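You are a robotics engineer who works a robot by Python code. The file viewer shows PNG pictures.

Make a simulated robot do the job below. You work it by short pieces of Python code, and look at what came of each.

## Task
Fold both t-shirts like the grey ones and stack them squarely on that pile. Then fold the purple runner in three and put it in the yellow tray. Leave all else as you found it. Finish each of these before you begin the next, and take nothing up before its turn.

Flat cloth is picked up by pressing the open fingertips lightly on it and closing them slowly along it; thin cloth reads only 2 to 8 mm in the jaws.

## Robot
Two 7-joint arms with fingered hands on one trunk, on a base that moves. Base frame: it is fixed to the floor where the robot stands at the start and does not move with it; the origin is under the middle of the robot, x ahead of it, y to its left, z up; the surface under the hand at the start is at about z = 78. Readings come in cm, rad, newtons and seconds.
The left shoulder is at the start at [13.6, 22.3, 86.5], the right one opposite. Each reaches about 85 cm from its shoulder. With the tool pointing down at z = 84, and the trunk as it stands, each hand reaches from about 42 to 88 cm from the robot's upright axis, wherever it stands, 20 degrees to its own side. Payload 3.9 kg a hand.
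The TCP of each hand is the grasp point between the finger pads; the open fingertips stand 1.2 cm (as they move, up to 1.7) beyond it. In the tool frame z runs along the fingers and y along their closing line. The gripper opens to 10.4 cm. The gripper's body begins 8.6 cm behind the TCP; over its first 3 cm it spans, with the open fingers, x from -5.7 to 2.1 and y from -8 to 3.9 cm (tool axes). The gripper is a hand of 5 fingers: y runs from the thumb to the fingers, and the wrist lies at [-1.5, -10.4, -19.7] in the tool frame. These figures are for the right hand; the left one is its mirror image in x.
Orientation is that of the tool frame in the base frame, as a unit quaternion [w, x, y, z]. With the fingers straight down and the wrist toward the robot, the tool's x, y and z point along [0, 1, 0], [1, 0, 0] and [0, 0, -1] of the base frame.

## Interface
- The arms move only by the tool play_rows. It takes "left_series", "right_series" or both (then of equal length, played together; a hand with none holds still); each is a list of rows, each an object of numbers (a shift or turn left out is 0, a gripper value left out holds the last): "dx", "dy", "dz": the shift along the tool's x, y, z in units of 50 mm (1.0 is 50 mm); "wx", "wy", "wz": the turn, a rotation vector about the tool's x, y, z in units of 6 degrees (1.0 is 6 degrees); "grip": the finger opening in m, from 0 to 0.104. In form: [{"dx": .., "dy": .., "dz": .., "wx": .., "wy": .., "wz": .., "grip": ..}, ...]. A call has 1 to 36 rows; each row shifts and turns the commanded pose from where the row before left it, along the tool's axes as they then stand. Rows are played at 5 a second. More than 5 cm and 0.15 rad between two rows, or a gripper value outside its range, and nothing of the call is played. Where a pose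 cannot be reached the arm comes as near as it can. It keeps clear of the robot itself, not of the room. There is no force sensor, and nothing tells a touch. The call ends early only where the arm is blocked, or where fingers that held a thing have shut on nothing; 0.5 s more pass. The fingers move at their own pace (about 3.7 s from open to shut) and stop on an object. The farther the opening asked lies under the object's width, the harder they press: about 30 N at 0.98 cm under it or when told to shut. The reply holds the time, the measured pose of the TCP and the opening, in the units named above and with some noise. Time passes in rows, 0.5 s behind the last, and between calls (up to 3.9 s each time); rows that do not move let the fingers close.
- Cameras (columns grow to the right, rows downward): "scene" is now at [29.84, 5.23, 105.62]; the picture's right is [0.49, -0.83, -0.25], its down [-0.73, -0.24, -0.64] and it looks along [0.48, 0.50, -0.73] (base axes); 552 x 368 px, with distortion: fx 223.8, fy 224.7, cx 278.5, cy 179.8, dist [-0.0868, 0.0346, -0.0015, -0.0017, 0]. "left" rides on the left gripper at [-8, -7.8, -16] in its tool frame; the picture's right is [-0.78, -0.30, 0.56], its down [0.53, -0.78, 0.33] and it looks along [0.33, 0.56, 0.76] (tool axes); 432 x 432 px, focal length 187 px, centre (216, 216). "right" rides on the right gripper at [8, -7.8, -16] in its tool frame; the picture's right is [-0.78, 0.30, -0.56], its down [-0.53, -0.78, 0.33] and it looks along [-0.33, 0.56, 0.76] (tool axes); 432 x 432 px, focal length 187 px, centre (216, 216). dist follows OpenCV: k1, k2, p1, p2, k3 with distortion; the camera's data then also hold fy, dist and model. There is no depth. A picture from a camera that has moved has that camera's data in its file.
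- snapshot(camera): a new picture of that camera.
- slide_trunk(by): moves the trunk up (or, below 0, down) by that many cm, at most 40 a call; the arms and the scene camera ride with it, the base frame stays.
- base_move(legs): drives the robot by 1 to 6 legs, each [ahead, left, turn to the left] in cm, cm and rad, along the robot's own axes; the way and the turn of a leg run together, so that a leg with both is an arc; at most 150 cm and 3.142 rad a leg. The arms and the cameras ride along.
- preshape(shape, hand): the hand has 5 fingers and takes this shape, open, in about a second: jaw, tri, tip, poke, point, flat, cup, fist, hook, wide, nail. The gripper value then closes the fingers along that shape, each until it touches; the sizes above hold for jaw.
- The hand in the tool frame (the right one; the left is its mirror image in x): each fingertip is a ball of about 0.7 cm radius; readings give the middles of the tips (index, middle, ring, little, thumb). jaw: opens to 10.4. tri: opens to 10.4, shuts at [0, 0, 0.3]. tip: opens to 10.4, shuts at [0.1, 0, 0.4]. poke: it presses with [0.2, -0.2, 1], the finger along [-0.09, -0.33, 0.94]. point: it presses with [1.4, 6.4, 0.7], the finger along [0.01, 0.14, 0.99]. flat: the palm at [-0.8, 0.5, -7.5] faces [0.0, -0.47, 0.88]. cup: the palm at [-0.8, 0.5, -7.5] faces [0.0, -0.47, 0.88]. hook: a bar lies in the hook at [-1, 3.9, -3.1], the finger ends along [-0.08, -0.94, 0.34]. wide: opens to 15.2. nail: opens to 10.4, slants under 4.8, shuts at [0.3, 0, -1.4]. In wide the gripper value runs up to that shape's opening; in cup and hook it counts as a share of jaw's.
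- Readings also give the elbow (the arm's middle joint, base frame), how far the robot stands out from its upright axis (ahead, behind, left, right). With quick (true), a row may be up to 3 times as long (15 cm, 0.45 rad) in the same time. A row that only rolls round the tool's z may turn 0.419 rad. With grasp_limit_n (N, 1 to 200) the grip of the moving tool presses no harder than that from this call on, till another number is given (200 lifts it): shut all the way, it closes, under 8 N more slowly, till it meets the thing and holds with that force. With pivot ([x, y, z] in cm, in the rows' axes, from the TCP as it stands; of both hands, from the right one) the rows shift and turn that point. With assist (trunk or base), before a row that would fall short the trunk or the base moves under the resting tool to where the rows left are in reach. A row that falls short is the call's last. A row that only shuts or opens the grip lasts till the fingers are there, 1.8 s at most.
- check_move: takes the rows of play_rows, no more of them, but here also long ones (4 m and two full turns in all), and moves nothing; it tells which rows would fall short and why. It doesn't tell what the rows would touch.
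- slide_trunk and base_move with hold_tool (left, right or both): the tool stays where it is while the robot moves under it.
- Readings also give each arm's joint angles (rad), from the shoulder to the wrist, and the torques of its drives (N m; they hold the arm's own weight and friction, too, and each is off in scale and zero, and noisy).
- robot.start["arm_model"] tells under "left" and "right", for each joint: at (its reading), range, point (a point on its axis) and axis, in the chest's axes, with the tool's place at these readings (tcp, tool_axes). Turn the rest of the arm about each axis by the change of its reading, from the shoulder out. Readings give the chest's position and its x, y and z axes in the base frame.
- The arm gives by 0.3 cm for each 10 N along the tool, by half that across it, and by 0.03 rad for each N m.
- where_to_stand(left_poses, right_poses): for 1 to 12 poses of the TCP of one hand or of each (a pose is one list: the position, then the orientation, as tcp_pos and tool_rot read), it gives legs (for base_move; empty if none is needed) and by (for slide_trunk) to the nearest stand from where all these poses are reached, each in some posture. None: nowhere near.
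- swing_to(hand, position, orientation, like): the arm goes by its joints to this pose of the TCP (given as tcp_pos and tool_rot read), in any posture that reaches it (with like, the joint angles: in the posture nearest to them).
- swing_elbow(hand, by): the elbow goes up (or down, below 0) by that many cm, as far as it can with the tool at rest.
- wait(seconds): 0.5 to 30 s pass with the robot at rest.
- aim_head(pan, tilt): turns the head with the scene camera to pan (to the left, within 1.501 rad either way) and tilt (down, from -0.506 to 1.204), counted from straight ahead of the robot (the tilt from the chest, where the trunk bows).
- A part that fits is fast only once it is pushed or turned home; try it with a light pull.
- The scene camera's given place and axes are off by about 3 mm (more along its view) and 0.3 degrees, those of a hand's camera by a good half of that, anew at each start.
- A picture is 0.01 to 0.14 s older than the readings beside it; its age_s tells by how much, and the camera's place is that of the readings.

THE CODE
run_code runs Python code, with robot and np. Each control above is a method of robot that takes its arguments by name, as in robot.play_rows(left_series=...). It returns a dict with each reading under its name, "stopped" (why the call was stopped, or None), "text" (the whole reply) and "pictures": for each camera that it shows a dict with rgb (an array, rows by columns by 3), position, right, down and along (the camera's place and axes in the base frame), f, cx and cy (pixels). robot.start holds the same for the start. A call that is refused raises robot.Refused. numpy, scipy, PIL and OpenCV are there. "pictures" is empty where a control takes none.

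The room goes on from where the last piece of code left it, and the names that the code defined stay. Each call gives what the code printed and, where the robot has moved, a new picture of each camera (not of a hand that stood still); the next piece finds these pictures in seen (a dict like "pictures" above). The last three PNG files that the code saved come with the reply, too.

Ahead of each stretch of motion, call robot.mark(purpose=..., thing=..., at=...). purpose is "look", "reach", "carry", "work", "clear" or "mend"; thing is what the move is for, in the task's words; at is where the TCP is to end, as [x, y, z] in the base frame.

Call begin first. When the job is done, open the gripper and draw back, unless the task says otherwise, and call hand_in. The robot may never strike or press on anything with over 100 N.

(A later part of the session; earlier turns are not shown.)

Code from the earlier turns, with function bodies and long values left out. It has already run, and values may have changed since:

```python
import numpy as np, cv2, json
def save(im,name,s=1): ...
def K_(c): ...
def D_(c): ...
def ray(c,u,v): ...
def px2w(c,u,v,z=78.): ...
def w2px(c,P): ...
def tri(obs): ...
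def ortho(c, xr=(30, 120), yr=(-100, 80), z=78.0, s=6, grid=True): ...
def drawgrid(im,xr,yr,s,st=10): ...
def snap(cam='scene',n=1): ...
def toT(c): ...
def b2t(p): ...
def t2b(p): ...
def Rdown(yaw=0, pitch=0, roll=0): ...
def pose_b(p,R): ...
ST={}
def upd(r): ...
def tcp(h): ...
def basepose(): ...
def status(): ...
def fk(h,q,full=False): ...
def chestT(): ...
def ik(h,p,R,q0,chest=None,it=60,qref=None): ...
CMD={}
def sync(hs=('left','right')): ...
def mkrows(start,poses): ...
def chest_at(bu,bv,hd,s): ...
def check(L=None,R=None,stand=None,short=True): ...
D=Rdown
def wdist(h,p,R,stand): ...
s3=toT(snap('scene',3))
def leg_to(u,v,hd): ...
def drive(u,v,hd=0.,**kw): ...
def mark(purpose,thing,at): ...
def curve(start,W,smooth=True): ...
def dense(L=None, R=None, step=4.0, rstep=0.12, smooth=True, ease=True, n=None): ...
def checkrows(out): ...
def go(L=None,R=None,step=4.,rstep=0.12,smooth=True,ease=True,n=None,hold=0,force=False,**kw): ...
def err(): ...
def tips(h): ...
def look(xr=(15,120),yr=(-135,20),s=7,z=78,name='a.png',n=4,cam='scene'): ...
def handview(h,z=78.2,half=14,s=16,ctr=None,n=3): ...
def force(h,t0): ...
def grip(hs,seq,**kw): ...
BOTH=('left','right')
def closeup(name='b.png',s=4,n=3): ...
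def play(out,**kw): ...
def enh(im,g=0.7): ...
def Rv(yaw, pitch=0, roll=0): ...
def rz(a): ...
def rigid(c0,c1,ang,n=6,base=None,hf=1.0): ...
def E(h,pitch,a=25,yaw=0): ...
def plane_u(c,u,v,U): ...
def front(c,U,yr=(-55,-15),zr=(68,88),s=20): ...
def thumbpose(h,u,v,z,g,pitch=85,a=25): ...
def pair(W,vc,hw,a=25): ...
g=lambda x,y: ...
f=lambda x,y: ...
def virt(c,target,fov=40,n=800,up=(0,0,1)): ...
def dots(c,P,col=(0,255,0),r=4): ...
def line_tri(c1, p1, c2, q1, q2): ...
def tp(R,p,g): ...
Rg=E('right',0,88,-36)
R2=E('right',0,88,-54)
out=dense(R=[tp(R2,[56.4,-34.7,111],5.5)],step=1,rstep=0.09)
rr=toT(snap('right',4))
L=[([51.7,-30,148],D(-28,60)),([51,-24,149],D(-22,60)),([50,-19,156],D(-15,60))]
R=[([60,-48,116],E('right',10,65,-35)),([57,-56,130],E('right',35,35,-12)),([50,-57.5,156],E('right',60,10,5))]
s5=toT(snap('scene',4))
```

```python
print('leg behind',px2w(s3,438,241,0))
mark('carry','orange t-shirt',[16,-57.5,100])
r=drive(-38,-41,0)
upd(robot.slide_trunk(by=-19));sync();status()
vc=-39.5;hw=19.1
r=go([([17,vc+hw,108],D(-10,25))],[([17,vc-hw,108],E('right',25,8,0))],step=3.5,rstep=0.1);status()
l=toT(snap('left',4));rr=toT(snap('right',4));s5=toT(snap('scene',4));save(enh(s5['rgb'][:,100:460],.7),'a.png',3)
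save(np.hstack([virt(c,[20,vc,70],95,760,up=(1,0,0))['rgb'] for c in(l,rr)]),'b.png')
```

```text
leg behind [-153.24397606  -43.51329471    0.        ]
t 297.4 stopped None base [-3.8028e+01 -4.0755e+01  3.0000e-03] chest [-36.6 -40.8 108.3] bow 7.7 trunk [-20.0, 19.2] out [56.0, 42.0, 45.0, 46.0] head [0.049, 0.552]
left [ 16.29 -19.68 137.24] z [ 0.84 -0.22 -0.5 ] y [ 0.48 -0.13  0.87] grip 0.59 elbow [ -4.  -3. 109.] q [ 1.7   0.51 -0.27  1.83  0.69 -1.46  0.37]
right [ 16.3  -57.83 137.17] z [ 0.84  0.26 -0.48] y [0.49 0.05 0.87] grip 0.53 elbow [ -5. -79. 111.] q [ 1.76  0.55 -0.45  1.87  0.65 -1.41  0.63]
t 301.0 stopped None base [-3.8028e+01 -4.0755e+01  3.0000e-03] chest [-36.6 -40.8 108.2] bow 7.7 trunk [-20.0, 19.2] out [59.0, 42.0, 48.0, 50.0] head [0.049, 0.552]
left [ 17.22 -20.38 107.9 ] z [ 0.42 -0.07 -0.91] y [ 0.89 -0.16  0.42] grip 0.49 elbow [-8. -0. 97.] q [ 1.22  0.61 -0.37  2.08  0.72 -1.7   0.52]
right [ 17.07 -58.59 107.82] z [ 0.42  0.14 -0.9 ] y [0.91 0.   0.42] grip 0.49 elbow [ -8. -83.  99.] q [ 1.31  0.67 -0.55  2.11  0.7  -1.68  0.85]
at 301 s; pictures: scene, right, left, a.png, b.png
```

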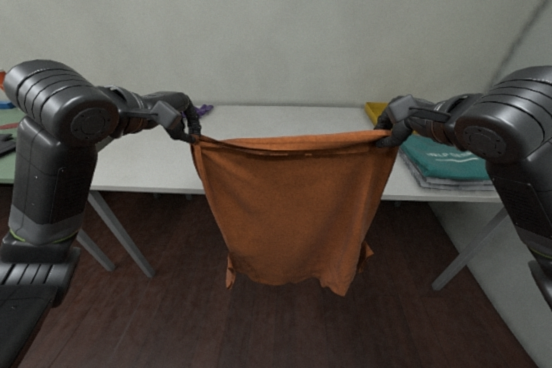

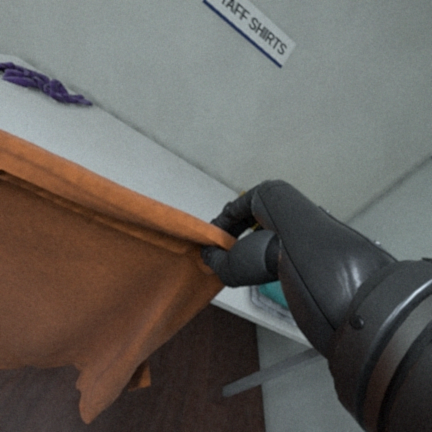

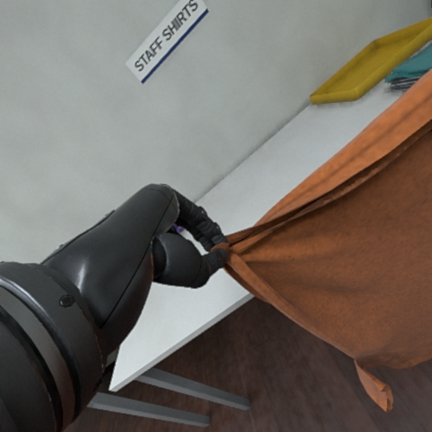

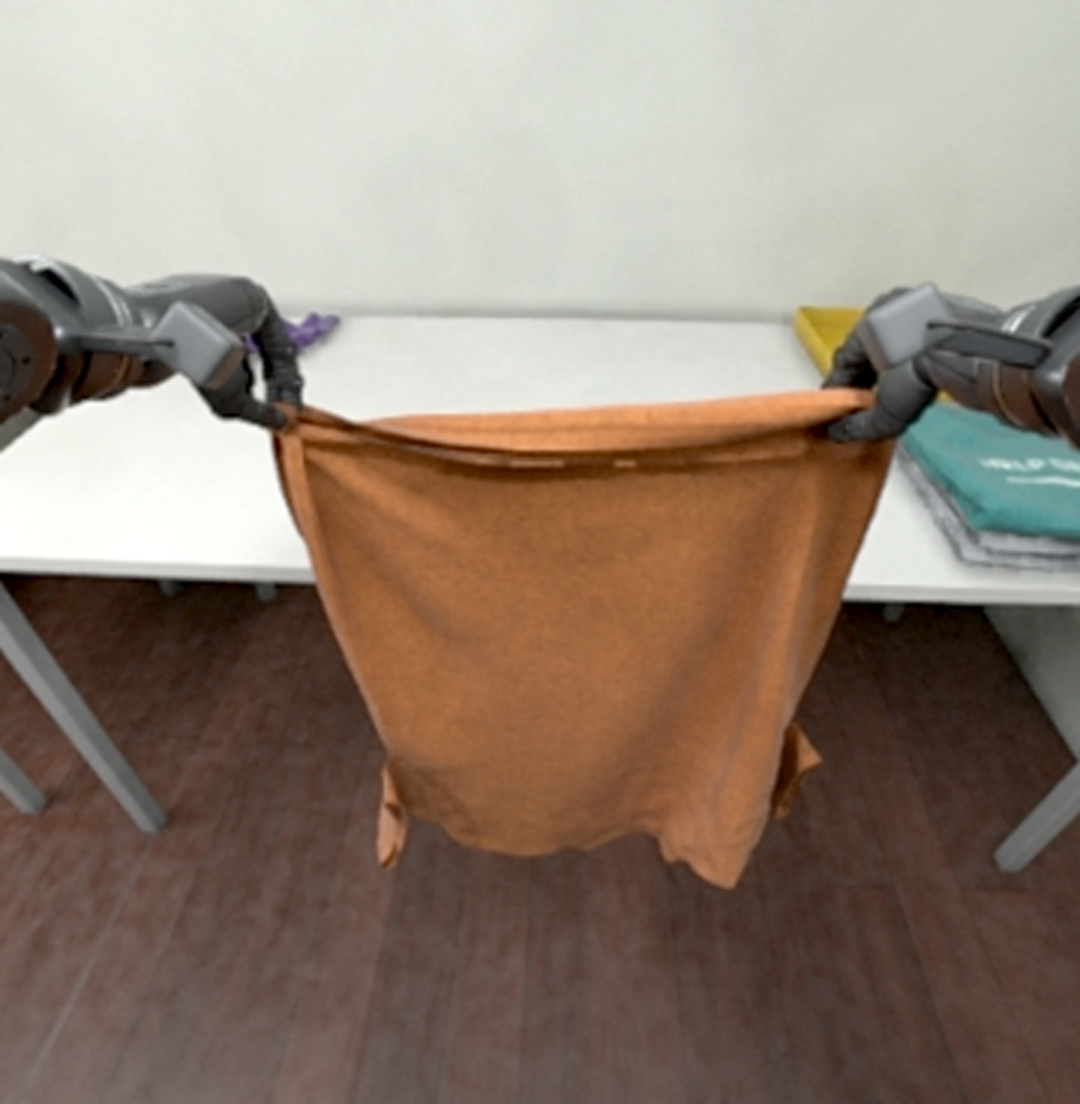

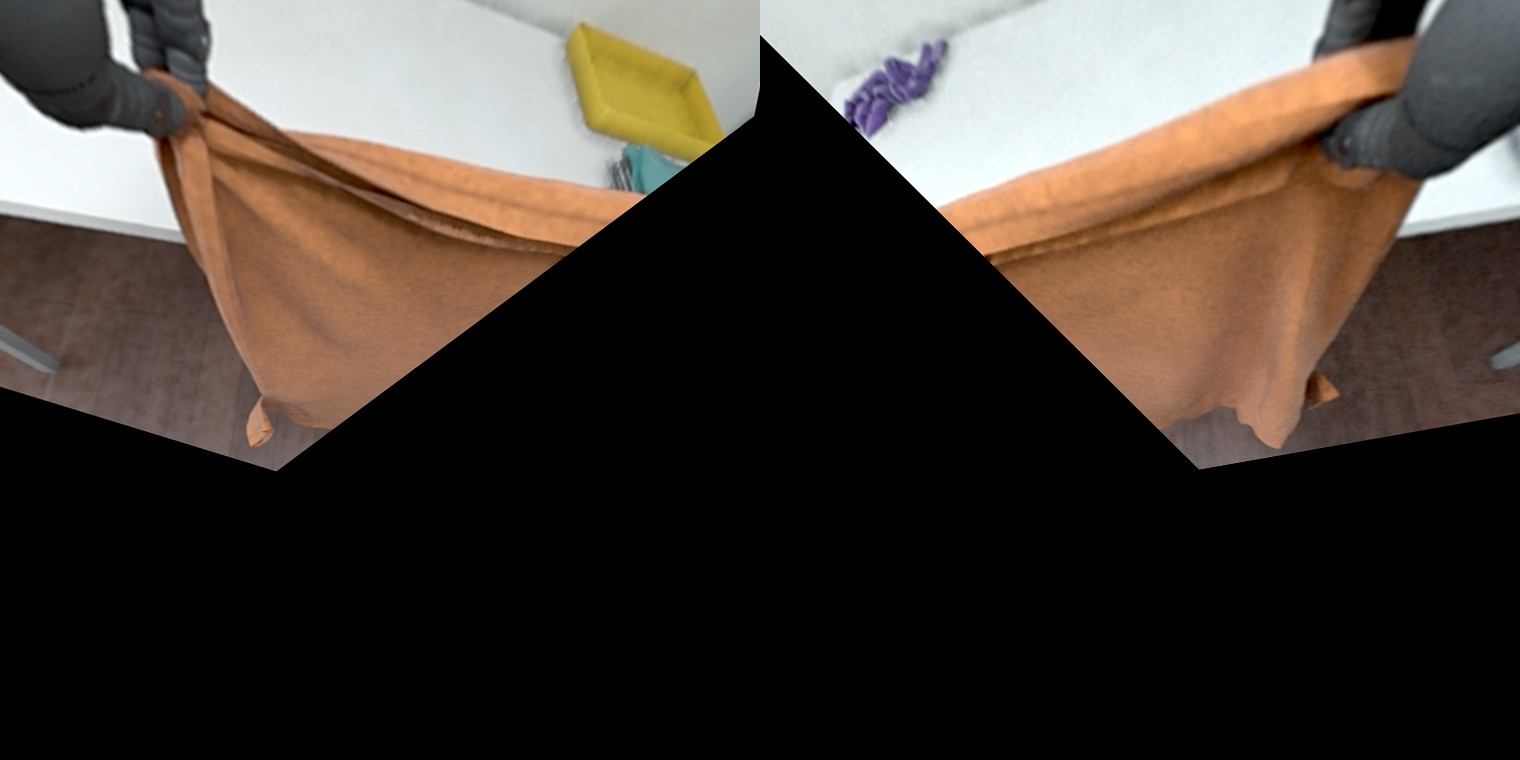

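```python
print('R sleeve',tri([(s5,373,254),(rr,150,385)]));print('R fold',tri([(s5,344,295.3),(rr,85,423)]))
print('L sleeve',tri([(s5,229,288.3),(l,387,411)]));print('L underarm',tri([(s5,229,252),(l,357,360)]))
print('collar R',tri([(s5,322,286),(rr,77,389)]))
print('hem mid',tri([(s5,100+625/3,464/3),(rr,50,222)]))
```

```text
R sleeve (array([ 15.24053393, -66.52602991,  71.32522499]), [array([0.2, 0.1]), array([-0.3, -0.2])])
R fold (array([ 10.65841875, -60.16474818,  53.37481878]), [array([-0.8, -0.3]), array([0.7, 1. ])])
L sleeve (array([ 11.71335569, -20.65200114,  52.20606491]), [array([-0.5,  0.2]), array([ 0.3, -0.9])])
L underarm (array([ 16.04685987, -22.62112047,  68.67767713]), [array([ 0.4, -0.2]), array([-0.2,  0.8])])
collar R (array([ 16.96862621, -54.83623302,  45.80751886]), [array([0.9, 0.5]), array([-0.8, -1.2])])
hem mid (array([ 14.84386564, -44.67454537, 105.20994974]), [array([1.9, 3. ]), array([-1. , -8.5])])
at 301 s; pictures: none, as the robot has not moved
```

```python
vc=-38.5;hw=19.5
mark('work','orange t-shirt',[96,vc-hw,84])
r=go([([28,vc+hw,94],D(-10,30)),([42,vc+hw,85.5],D(-10,35))],[([28,vc-hw,94],E('right',30,8,0)),([42,vc-hw,85.5],E('right',35,8,0))],step=3,rstep=0.1)
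upd(robot.aim_head(pan=0,tilt=0.75))
r=drive(-13,-40.8,0);status()
s5=toT(snap('scene',4));save(enh(s5['rgb'][60:330,120:440],.7),'a.png',3.5)
```

```text
t 308.8 stopped None base [-1.2358e+01 -4.1104e+01 -7.0000e-03] chest [-11.  -40.9 108.3] bow 7.7 trunk [-20.0, 19.2] out [83.0, 41.0, 40.0, 40.0] head [-0.002, 0.749]
left [ 67.92 -19.48  85.47] z [ 0.56 -0.1  -0.82] y [ 0.81 -0.15  0.57] grip 0.49 elbow [19. -9. 91.] q [ 1.08  0.35 -0.54  1.01  0.54 -0.53  0.11]
right [ 67.46 -58.43  85.32] z [ 0.57  0.14 -0.81] y [ 0.82 -0.    0.57] grip 0.49 elbow [ 19. -73.  92.] q [ 1.12  0.35 -0.76  1.06  0.26 -0.56  0.7 ]
at 310 s; pictures: scene, right, left, a.png
```

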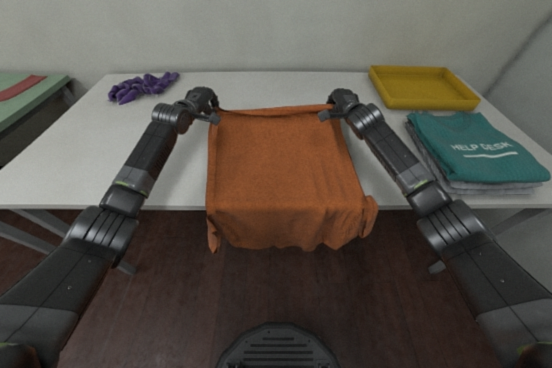

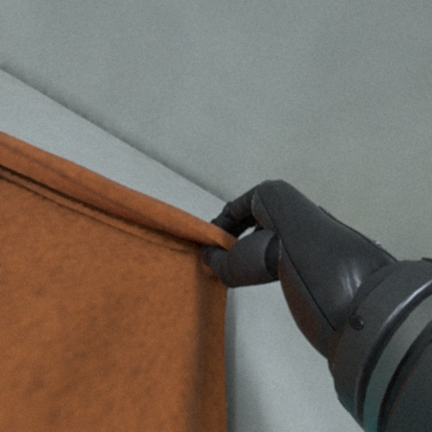

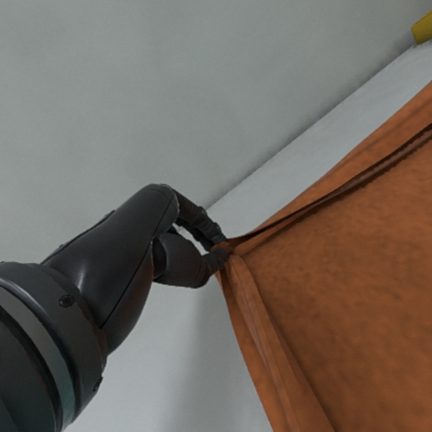

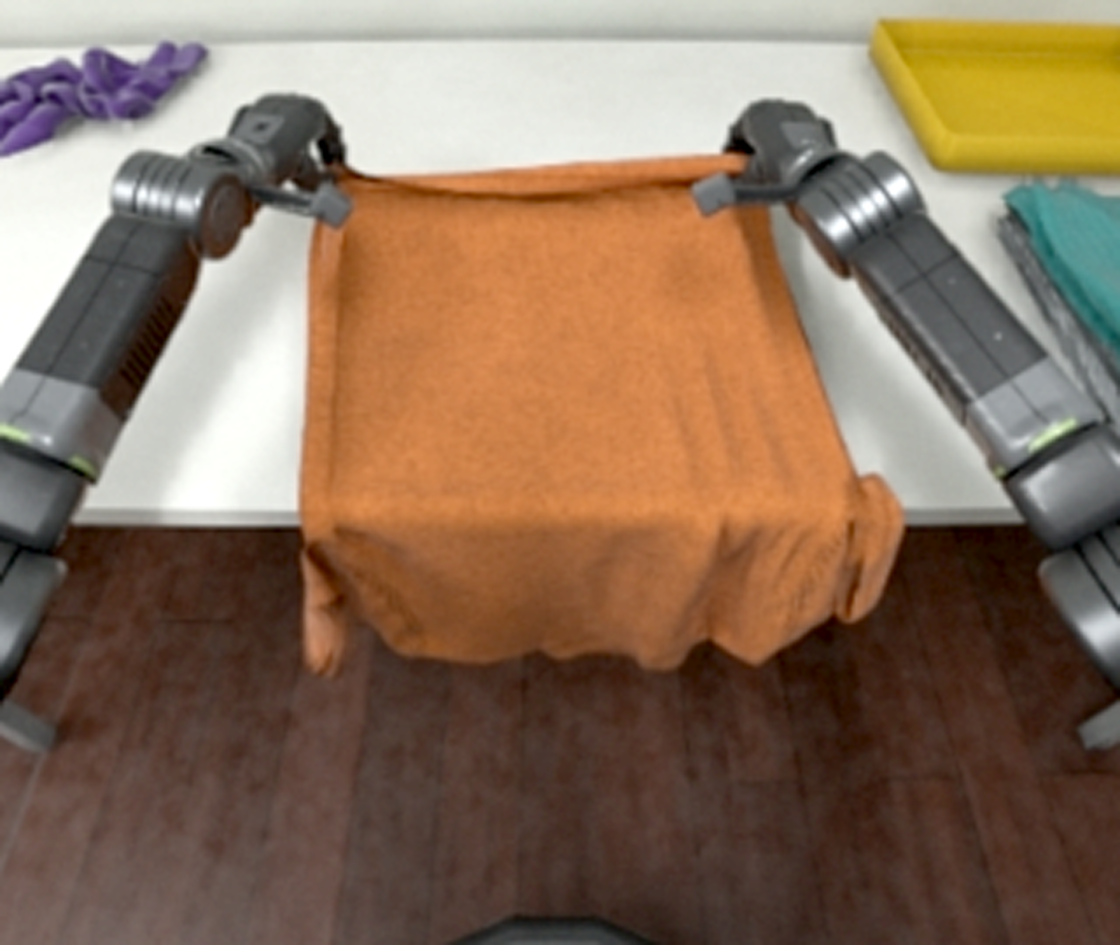

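```python
r=drive(13,-40.8,0);status()
s5=look((20,115),(-90,10),s=10,z=78.4)
```

```text
t 313.8 stopped None base [ 1.3772e+01 -4.0499e+01  7.0000e-03] chest [ 14.8 -40.5 108.3] bow 7.7 trunk [-20.0, 19.2] out [83.0, 41.0, 40.0, 40.0] head [-0.002, 0.749]
left [ 93.48 -18.44  85.47] z [ 0.57 -0.1  -0.82] y [ 0.81 -0.14  0.58] grip 0.49 elbow [45. -8. 91.] q [ 1.08  0.35 -0.54  1.01  0.54 -0.53  0.11]
right [ 93.33 -57.39  85.33] z [ 0.56  0.15 -0.81] y [0.82 0.   0.57] grip 0.49 elbow [ 45. -73.  92.] q [ 1.12  0.35 -0.76  1.06  0.26 -0.56  0.7 ]
at 314 s; pictures: scene, right, left, a.png
```

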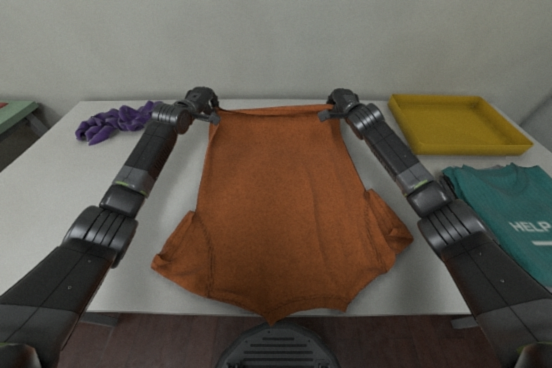

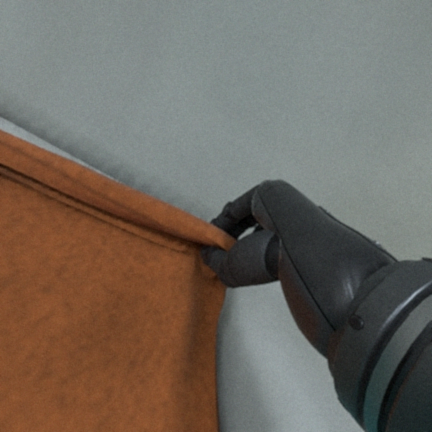

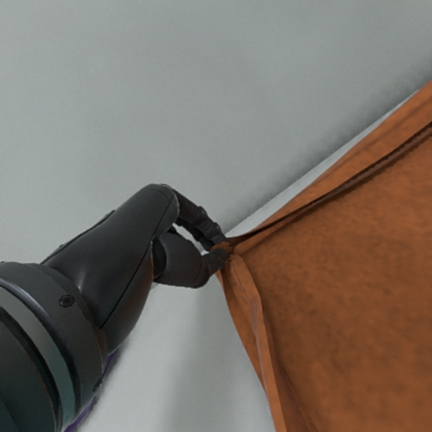

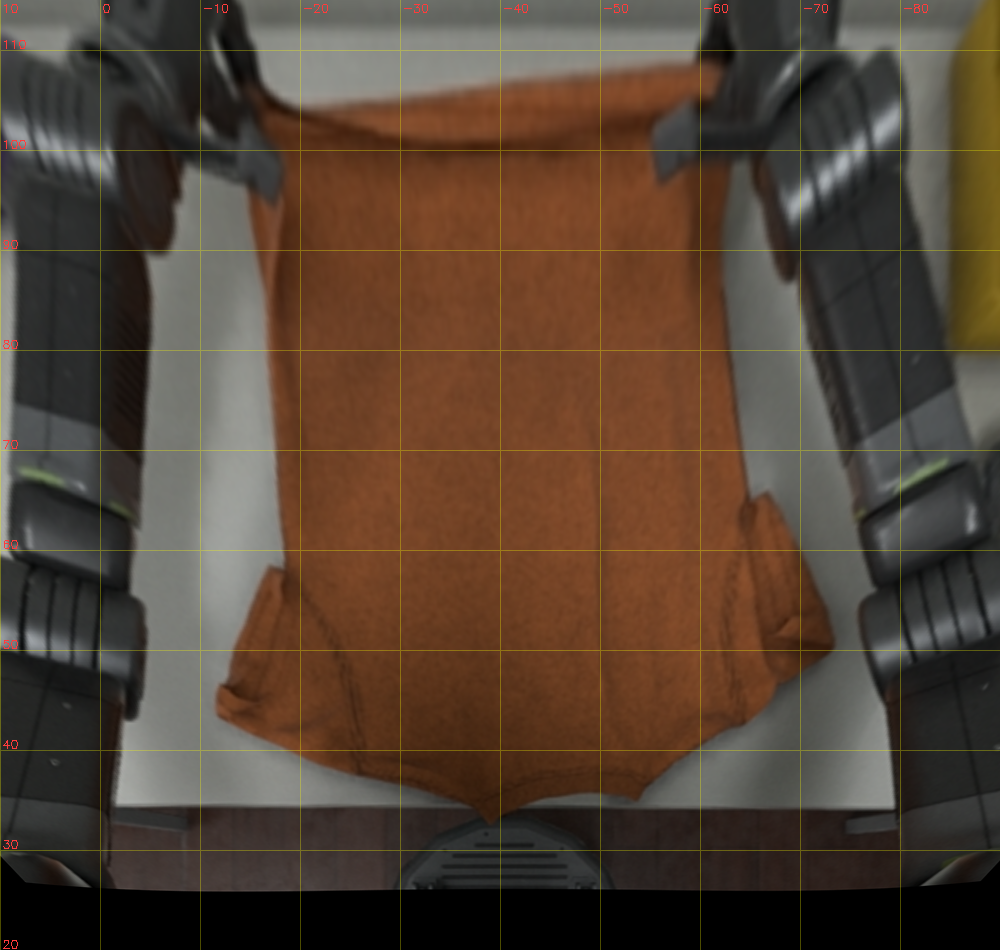

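```python
mark('clear','orange t-shirt',[80,-10,100])
pL,pR=CMD['left'][0],CMD['right'][0]
r=go([(pL+[1.2,0.5,-0.8],D(-10,37),5)],[(pR+[0.8,-0.5,0],E('right',37,8),5)],n=7,ease=False)
r=go([(pL+[4,1.5,0.5],D(-10,44),5),(pL+[2,4,9],D(-10,44),5),([72,-8,101],D(-25,10),5)],[(pR+[4.5,-1,1],E('right',46,8),5),(pR+[2,-4,9],E('right',46,8),5),([72,-74,101],D(25,10),5)],step=3,rstep=0.12)
s5=look((20,115),(-90,10),s=10,z=78.4,n=8);status()
l=toT(snap('left',6));rr=toT(snap('right',6));save(np.hstack([enh(ortho(c,(30,110),(-80,-5),z=78.4,s=10),.8) for c in(l,rr)]),'b.png')
```

```text
t 320.2 stopped None base [ 1.3768e+01 -4.0508e+01  7.0000e-03] chest [ 14.6 -40.5 108.3] bow 7.6 trunk [-20.0, 19.2] out [65.0, 41.0, 56.0, 58.0] head [-0.002, 0.749]
left [ 72.02  -8.02 100.99] z [ 0.16 -0.08 -0.98] y [ 0.89 -0.42  0.17] grip 5.04 elbow [ 37.   8. 101.] q [ 1.25  0.93 -0.52  1.61  1.28 -1.41 -0.  ]
right [ 71.98 -74.02 100.91] z [ 0.16  0.08 -0.98] y [0.89 0.41 0.18] grip 4.93 elbow [ 35. -91. 105.] q [ 1.47  1.1  -0.9   1.61  1.46 -1.21  0.02]
at 320 s; pictures: scene, right, left, a.png, b.png
```

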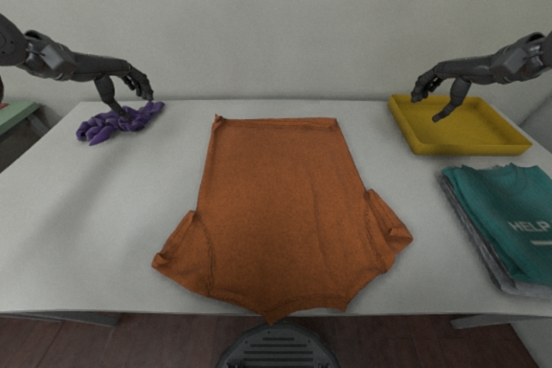

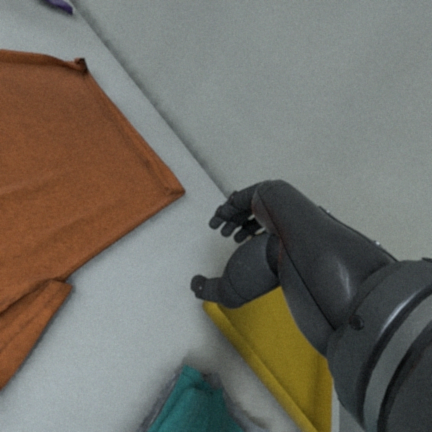

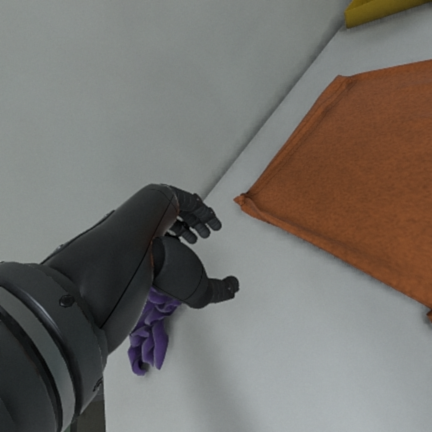

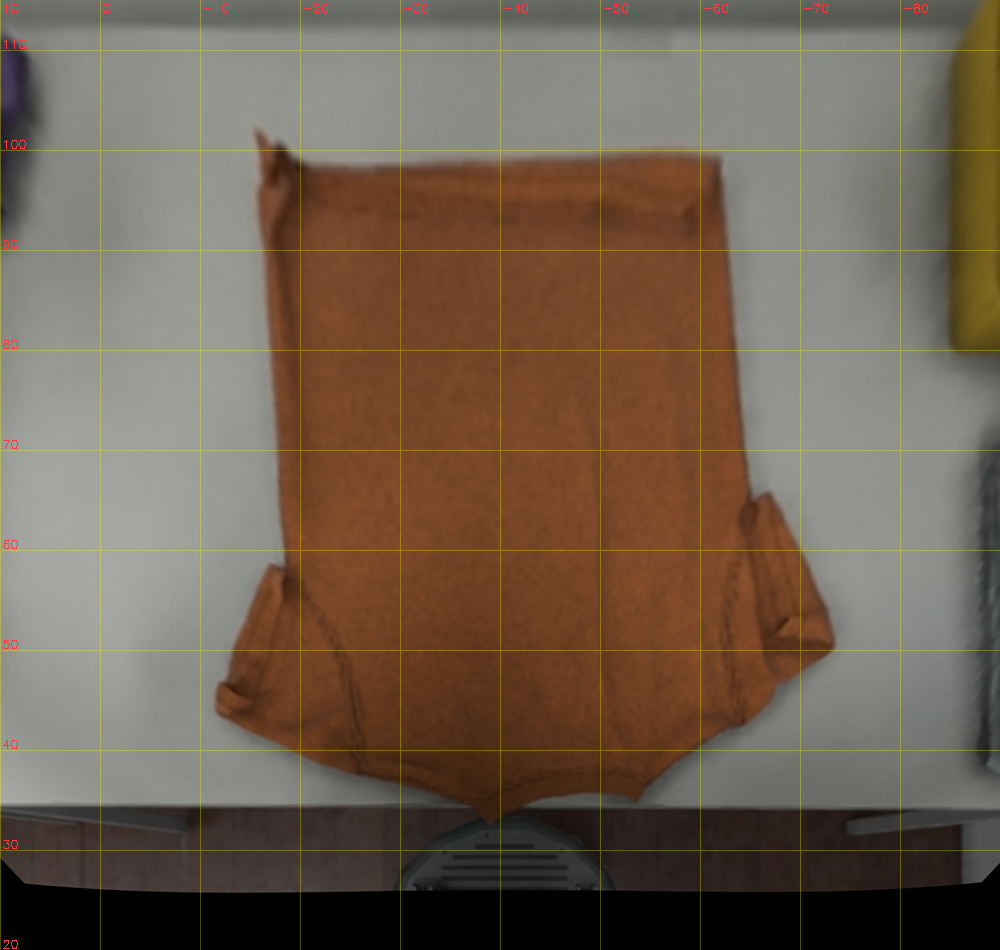

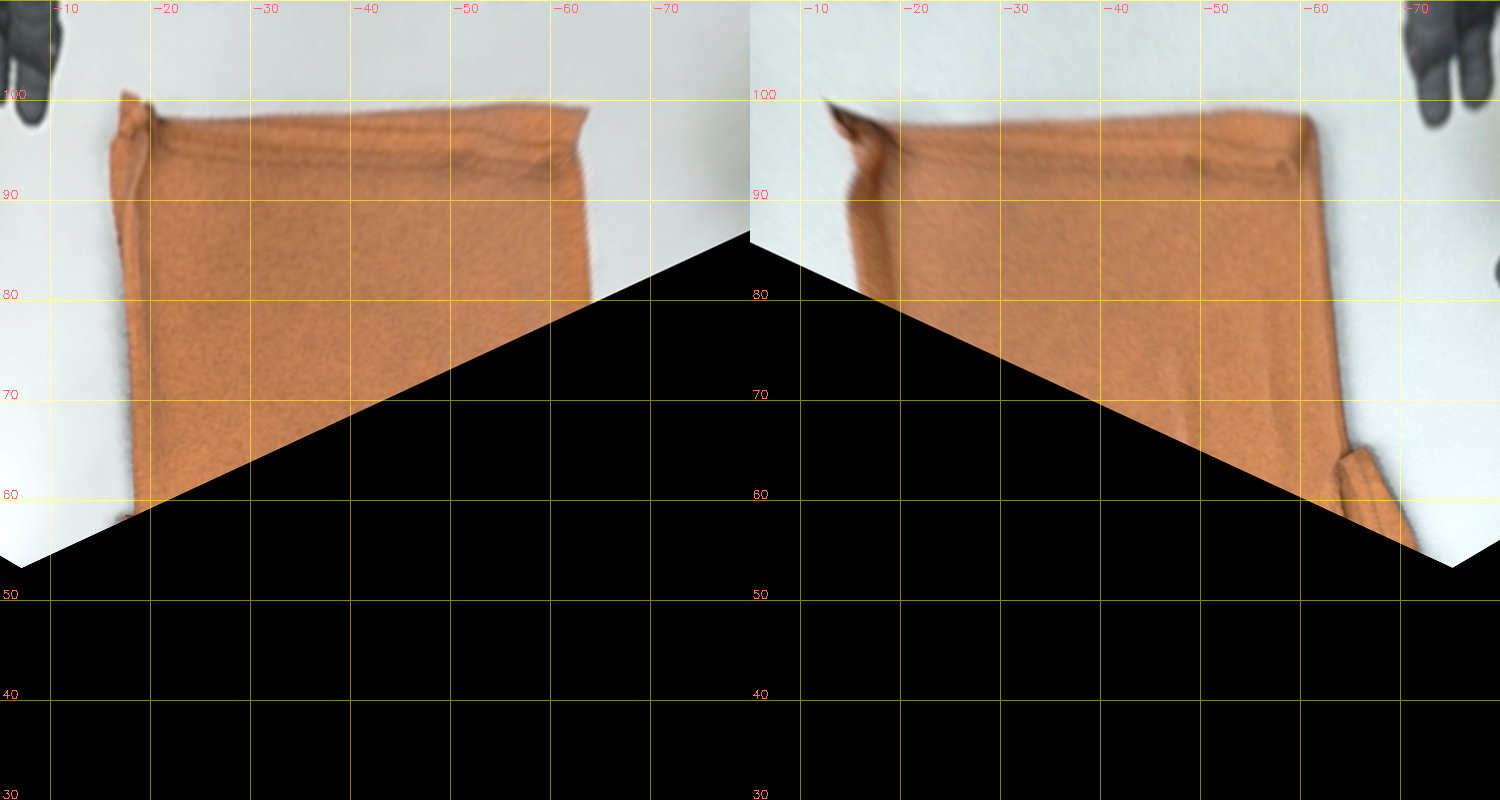

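```python
mark('reach','orange t-shirt',[93.8,-58.5,80])
upd(robot.slide_trunk(by=-4));sync()
r=go([([58,-35,90],D(-55),1.5),([53,-52,83],D(-75),1.5)],[([85,-64,91],D(8,22),0),([93.6,-58.5,83.5],D(0,30),0)],step=3.5,rstep=0.12,hold=2);status()
rr=toT(snap('right',6));l=toT(snap('left',6))
save(np.hstack([handview('right',z=78.7,half=12,s=22,n=6),drawgrid(enh(ortho(l,(42,66),(-78,-54),z=78.7,s=22,grid=False),.8),(42,66),(-78,-54),22,5)]),'a.png');save(enh(rr['rgb'][170:400,0:300]),'b.png',3.5)
```

```text
t 325.5 stopped None base [ 1.3768e+01 -4.0508e+01  7.0000e-03] chest [ 16.5 -40.6 104. ] bow 11.2 trunk [-16.0, 23.2] out [82.0, 43.0, 32.0, 40.0] head [-0.002, 0.749]
left [ 53.06 -52.05  82.61] z [-0.    0.01 -1.  ] y [ 0.26 -0.97 -0.01] grip 1.47 elbow [ 48. -16.  87.] q [ 1.21  0.12 -1.03  1.92  1.01 -1.51  0.18]
right [ 93.6  -58.45  83.31] z [ 0.5  -0.   -0.87] y [0.87 0.01 0.5 ] grip 0.0 elbow [ 48. -72.  88.] q [ 1.21  0.34 -0.73  1.16  0.2  -0.83  0.64]
at 326 s; pictures: scene, right, left, a.png, b.png
```

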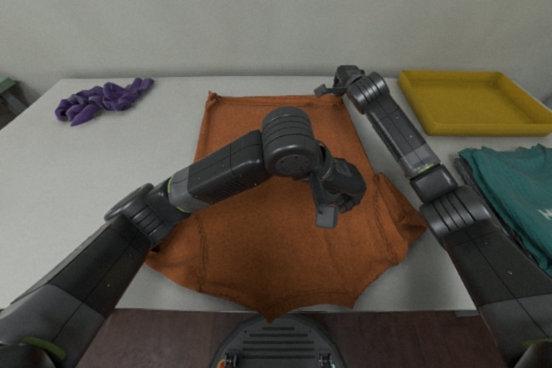

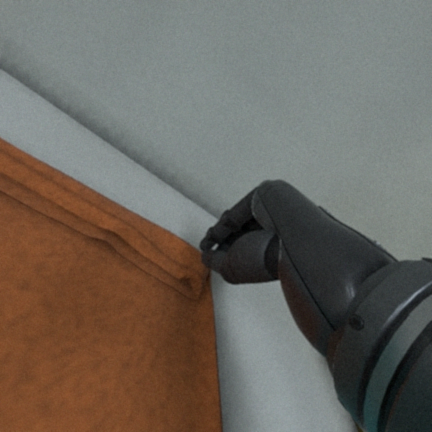

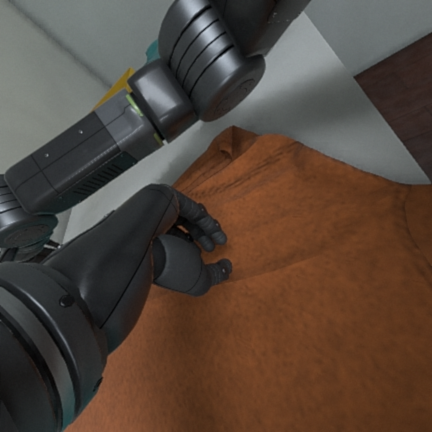

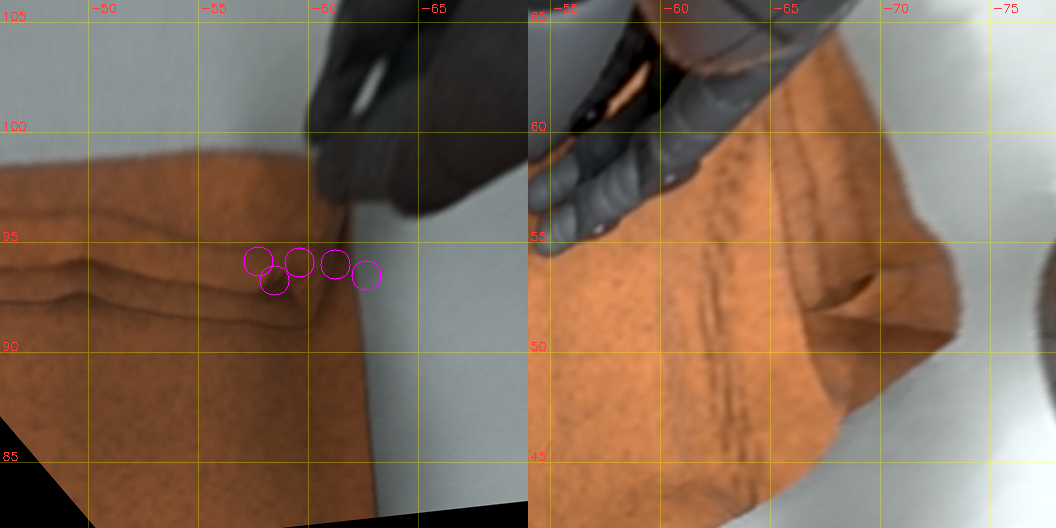

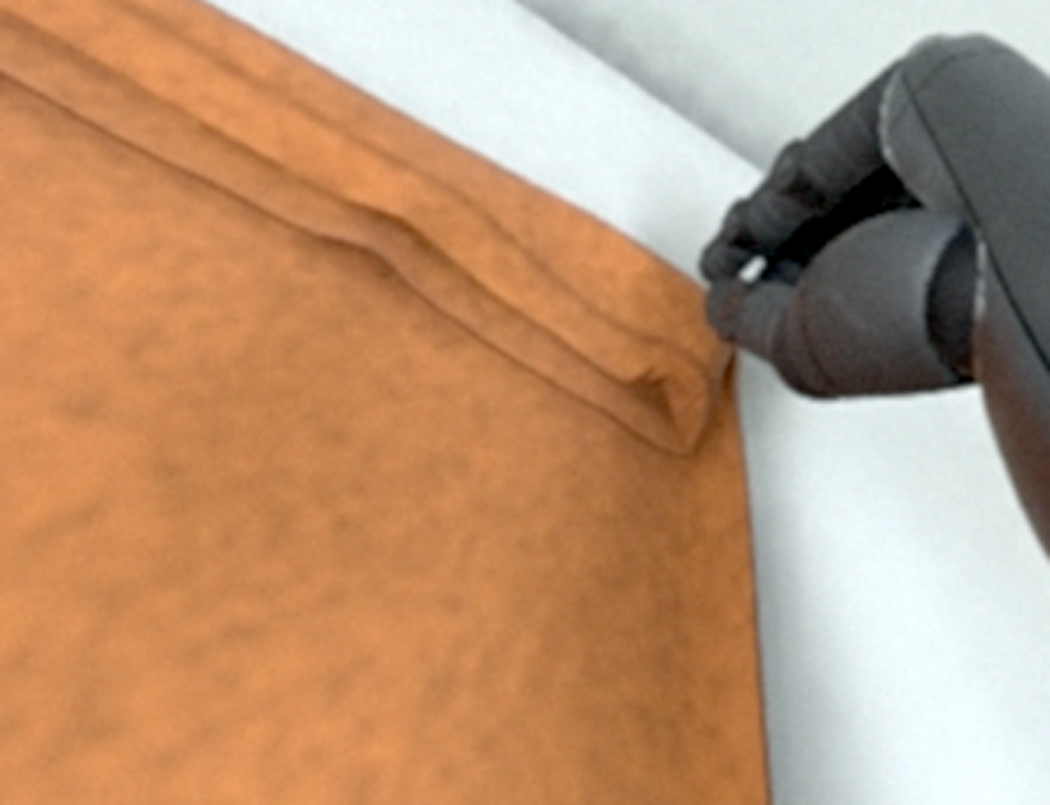

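```python
upd(robot.swing_elbow(hand='left',by=11));upd(robot.swing_elbow(hand='right',by=9));sync();status()
tq0={h:np.array(ST[h+'_joint torques']) for h in BOTH}
r=go([([53,-52,79.05],D(-75))],[([93.0,-59,80.0],D(0,30))],step=1.2);err();print([force(h,tq0[h]) for h in BOTH],np.round(tips('right'),2))
```

```text
t 328.5 stopped None base [ 1.3768e+01 -4.0508e+01  7.0000e-03] chest [ 16.5 -40.6 104. ] bow 11.2 trunk [-16.0, 23.2] out [83.0, 43.0, 34.0, 44.0] head [-0.002, 0.749]
left [ 53.08 -52.03  82.6 ] z [-0.    0.01 -1.  ] y [ 0.26 -0.97 -0.01] grip 1.47 elbow [ 52. -12.  98.] q [ 1.58  0.26 -1.41  1.92  1.23 -1.14  0.36]
right [ 93.64 -58.49  83.33] z [ 0.5   0.   -0.87] y [0.87 0.01 0.5 ] grip 0.0 elbow [ 49. -77.  97.] q [ 1.55  0.51 -1.45  1.16  0.38 -0.72  1.16]
left meas [ 53.   -52.04  79.36] meas-cmd [-0.   -0.04  0.31] rot 0.004 grip 1.54
right meas [ 92.94 -58.95  79.99] meas-cmd [-0.06  0.05 -0.01] rot 0.005 grip 0.0
[array([ 1.9, -0.8,  6.2]), array([-1.9, -0.3,  0.6])] [[ 93.42 -58.62  79.81]
 [ 93.34 -60.03  79.78]
 [ 93.04 -61.77  79.83]
 [ 92.46 -63.24  81.11]
 [ 92.83 -59.15  79.73]]
at 331 s; pictures: scene, right, left
```

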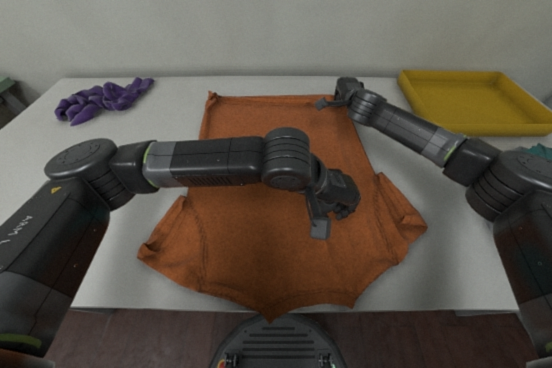

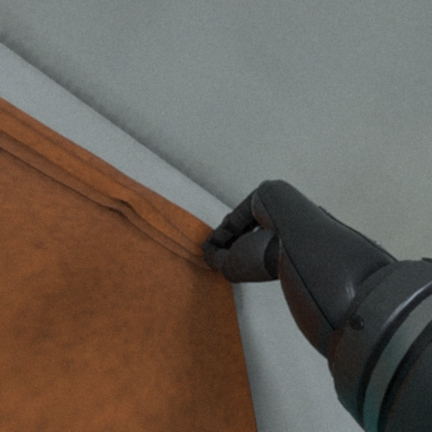

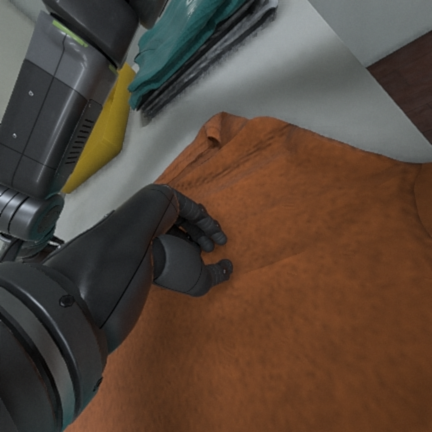

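```python
mark('work','orange t-shirt',[98,-58.5,79.45])
r=go(R=[([92.9,-58.8,79.45],D(0,30))],step=0.6);err()
r=go([([47.5,-52.3,79.05],D(-75))],[([98,-58.4,79.45],D(0,30))],step=0.9);err()
s5=look((20,115),(-90,10),s=10,z=78.4);rr=toT(snap('right',4));save(enh(rr['rgb'][130:400,0:300]),'b.png',3.3)
```

```text
left meas [ 53.   -52.03  79.35] meas-cmd [-0.   -0.03  0.3 ] rot 0.004 grip 1.54
right meas [ 92.93 -58.68  79.58] meas-cmd [0.03 0.12 0.13] rot 0.005 grip 0.0
left meas [ 47.62 -52.28  79.35] meas-cmd [0.12 0.02 0.3 ] rot 0.005 grip 1.47
right meas [ 97.97 -58.27  79.48] meas-cmd [-0.03  0.13  0.03] rot 0.003 grip 0.0
at 335 s; pictures: scene, right, left, a.png, b.png
```

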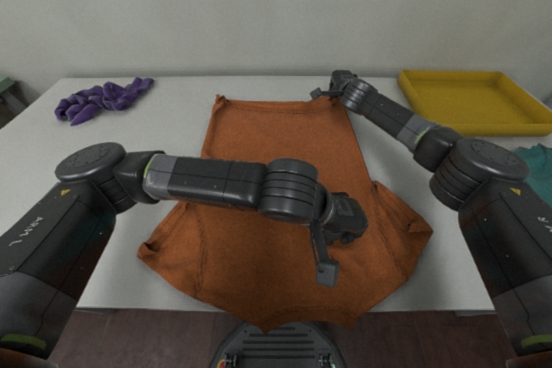

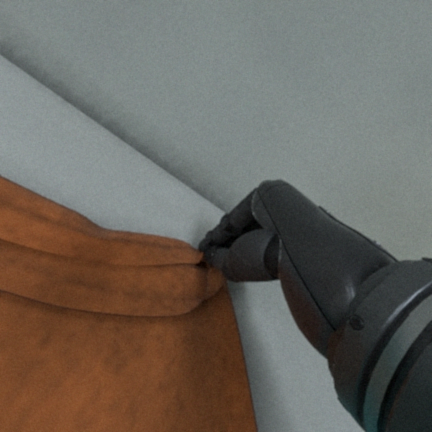

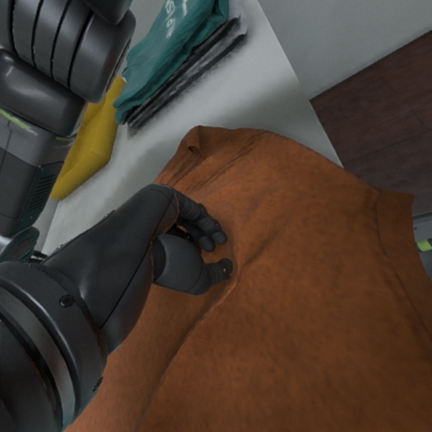

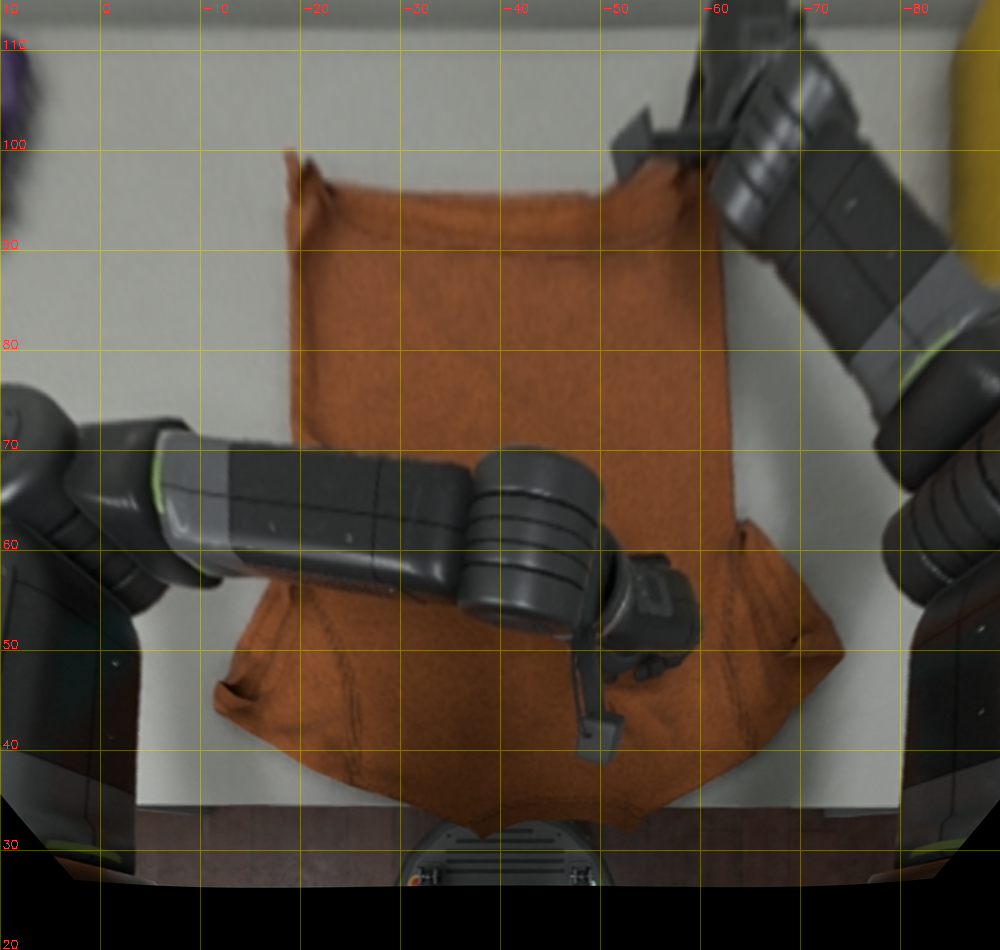

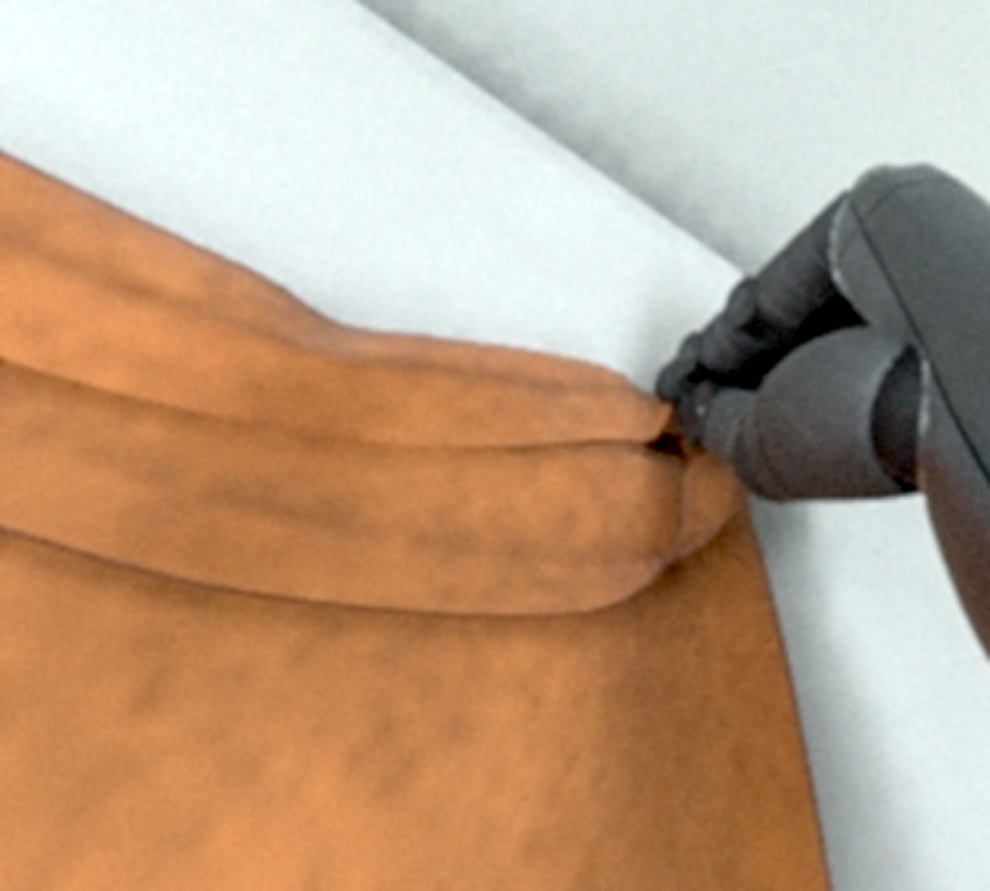

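```python
mark('mend','orange t-shirt',[41,-64,79.2])
pL,pR=CMD['left'][0],CMD['right'][0]
r=go([(pL+[0,0,4],D(-75),2),([58,-32,90],D(-40),4.2),([66,-22,90],D(-15),4.2)],[(pR+[0.5,0,4],D(0,32),2),([84,-63,90],D(5,15),4.2),([66,-63,90],D(15),4.2)],step=4,rstep=0.14)
r=drive(-10,-44,0);sync();status()
s5=look((20,115),(-90,10),s=10,z=78.4,n=6)
```

```text
t 340.9 stopped None base [-1.0469e+01 -4.4091e+01 -3.0000e-03] chest [ -7.5 -44.  104. ] bow 11.1 trunk [-16.0, 23.2] out [59.0, 43.0, 55.0, 57.0] head [-0.002, 0.749]
left [ 42.3  -25.83  90.  ] z [-0. -0. -1.] y [ 0.96 -0.27 -0.  ] grip 3.95 elbow [ 17.   3. 102.] q [ 1.65  0.93 -1.21  2.03  1.16 -1.39  0.8 ]
right [ 41.89 -66.72  90.01] z [ 0.  0. -1.] y [0.97 0.25 0.  ] grip 4.09 elbow [ 13. -94. 105.] q [ 1.86  1.07 -1.47  2.03  1.26 -1.23  0.76]
at 341 s; pictures: scene, right, left, a.png
```

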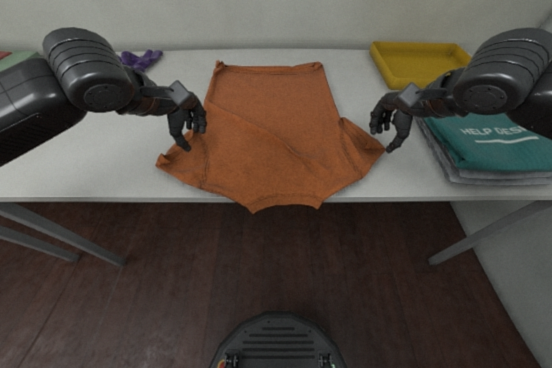

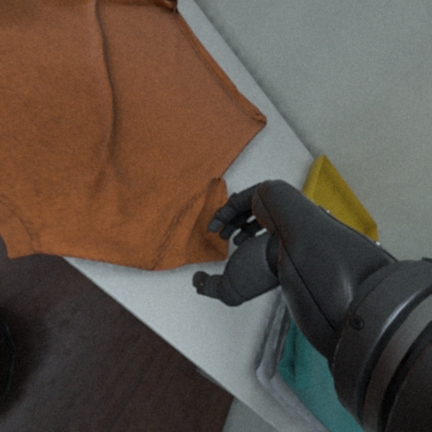

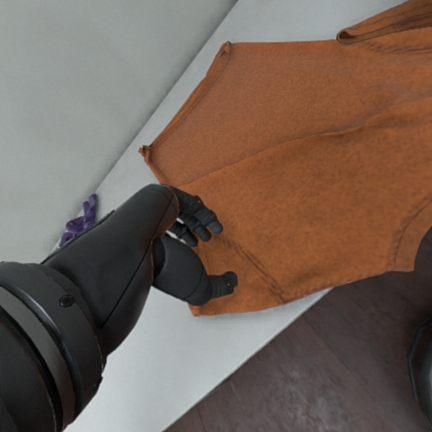

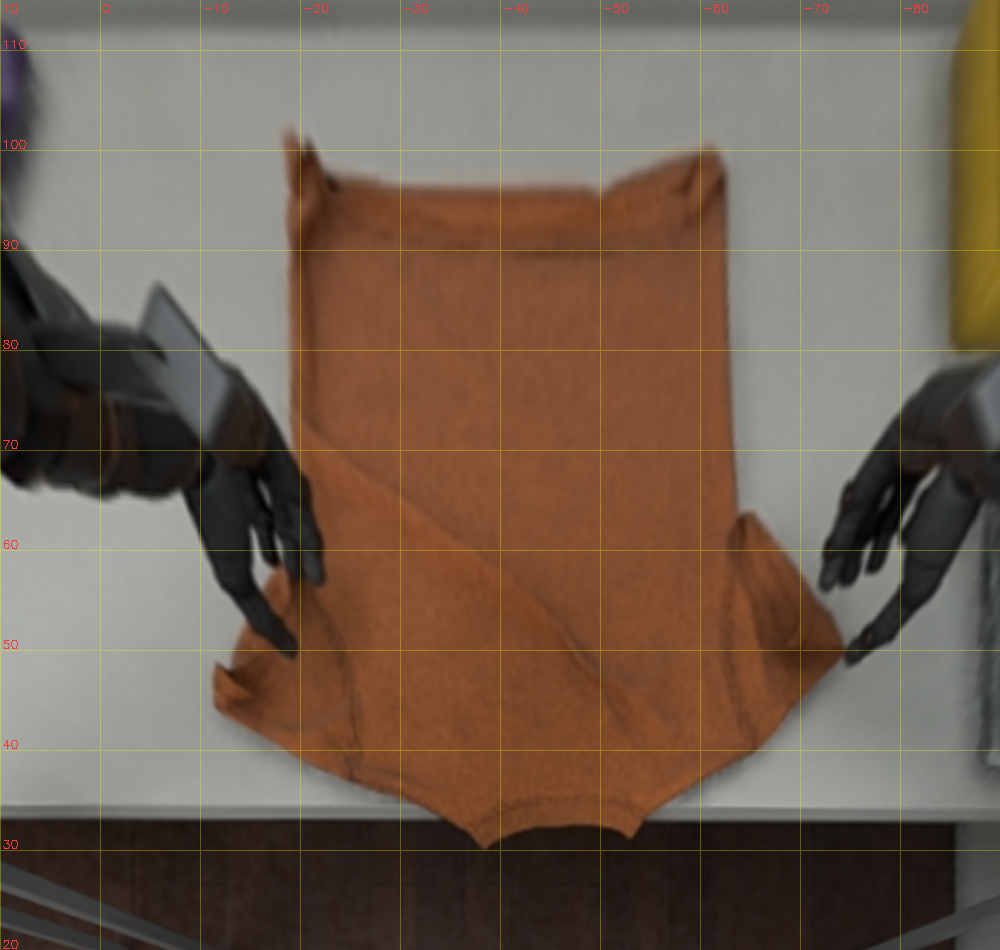

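```python
sL=np.array([40.6,-25.8]);sR=np.array([43.2,-64.4])
r=go([([*sL,82],D(-20),4.0)],[([*sR,82],D(25),4.0)],step=3)
save(np.hstack([handview('left'),handview('right')]),'a.png')
r=go([([*sL,79.15],D(-20))],[([*sR,79.15],D(25))],step=1.2);err()
r=grip(BOTH,[3.5,3,2.5,2,1.5,0,0],grasp_limit_n=14);err();print(ST['left_fingertips'],ST['right_fingertips']);closeup()
```

```text
left meas [ 40.59 -25.8   79.37] meas-cmd [-0.01 -0.    0.22] rot 0.007 grip 3.92
right meas [ 43.14 -64.37  79.32] meas-cmd [-0.06  0.03  0.17] rot 0.005 grip 4.03
left meas [ 40.59 -25.79  79.3 ] meas-cmd [-0.01  0.01  0.15] rot 0.009 grip 1.15
right meas [ 43.15 -64.38  79.25] meas-cmd [-0.05  0.02  0.1 ] rot 0.003 grip 1.33
[[-0.61, 1.07, 0.33], [1.07, 1.09, 0.21], [2.77, 0.97, 0.06], [4.2, 1.04, -1.22], [-0.16, -0.43, -0.04]] [[0.53, 1.21, 0.32], [-1.17, 1.21, 0.32], [-2.83, 0.96, 0.02], [-4.27, 1.1, -1.13], [0.19, -0.31, -0.11]]
at 346 s; pictures: scene, right, left, a.png, b.png
```

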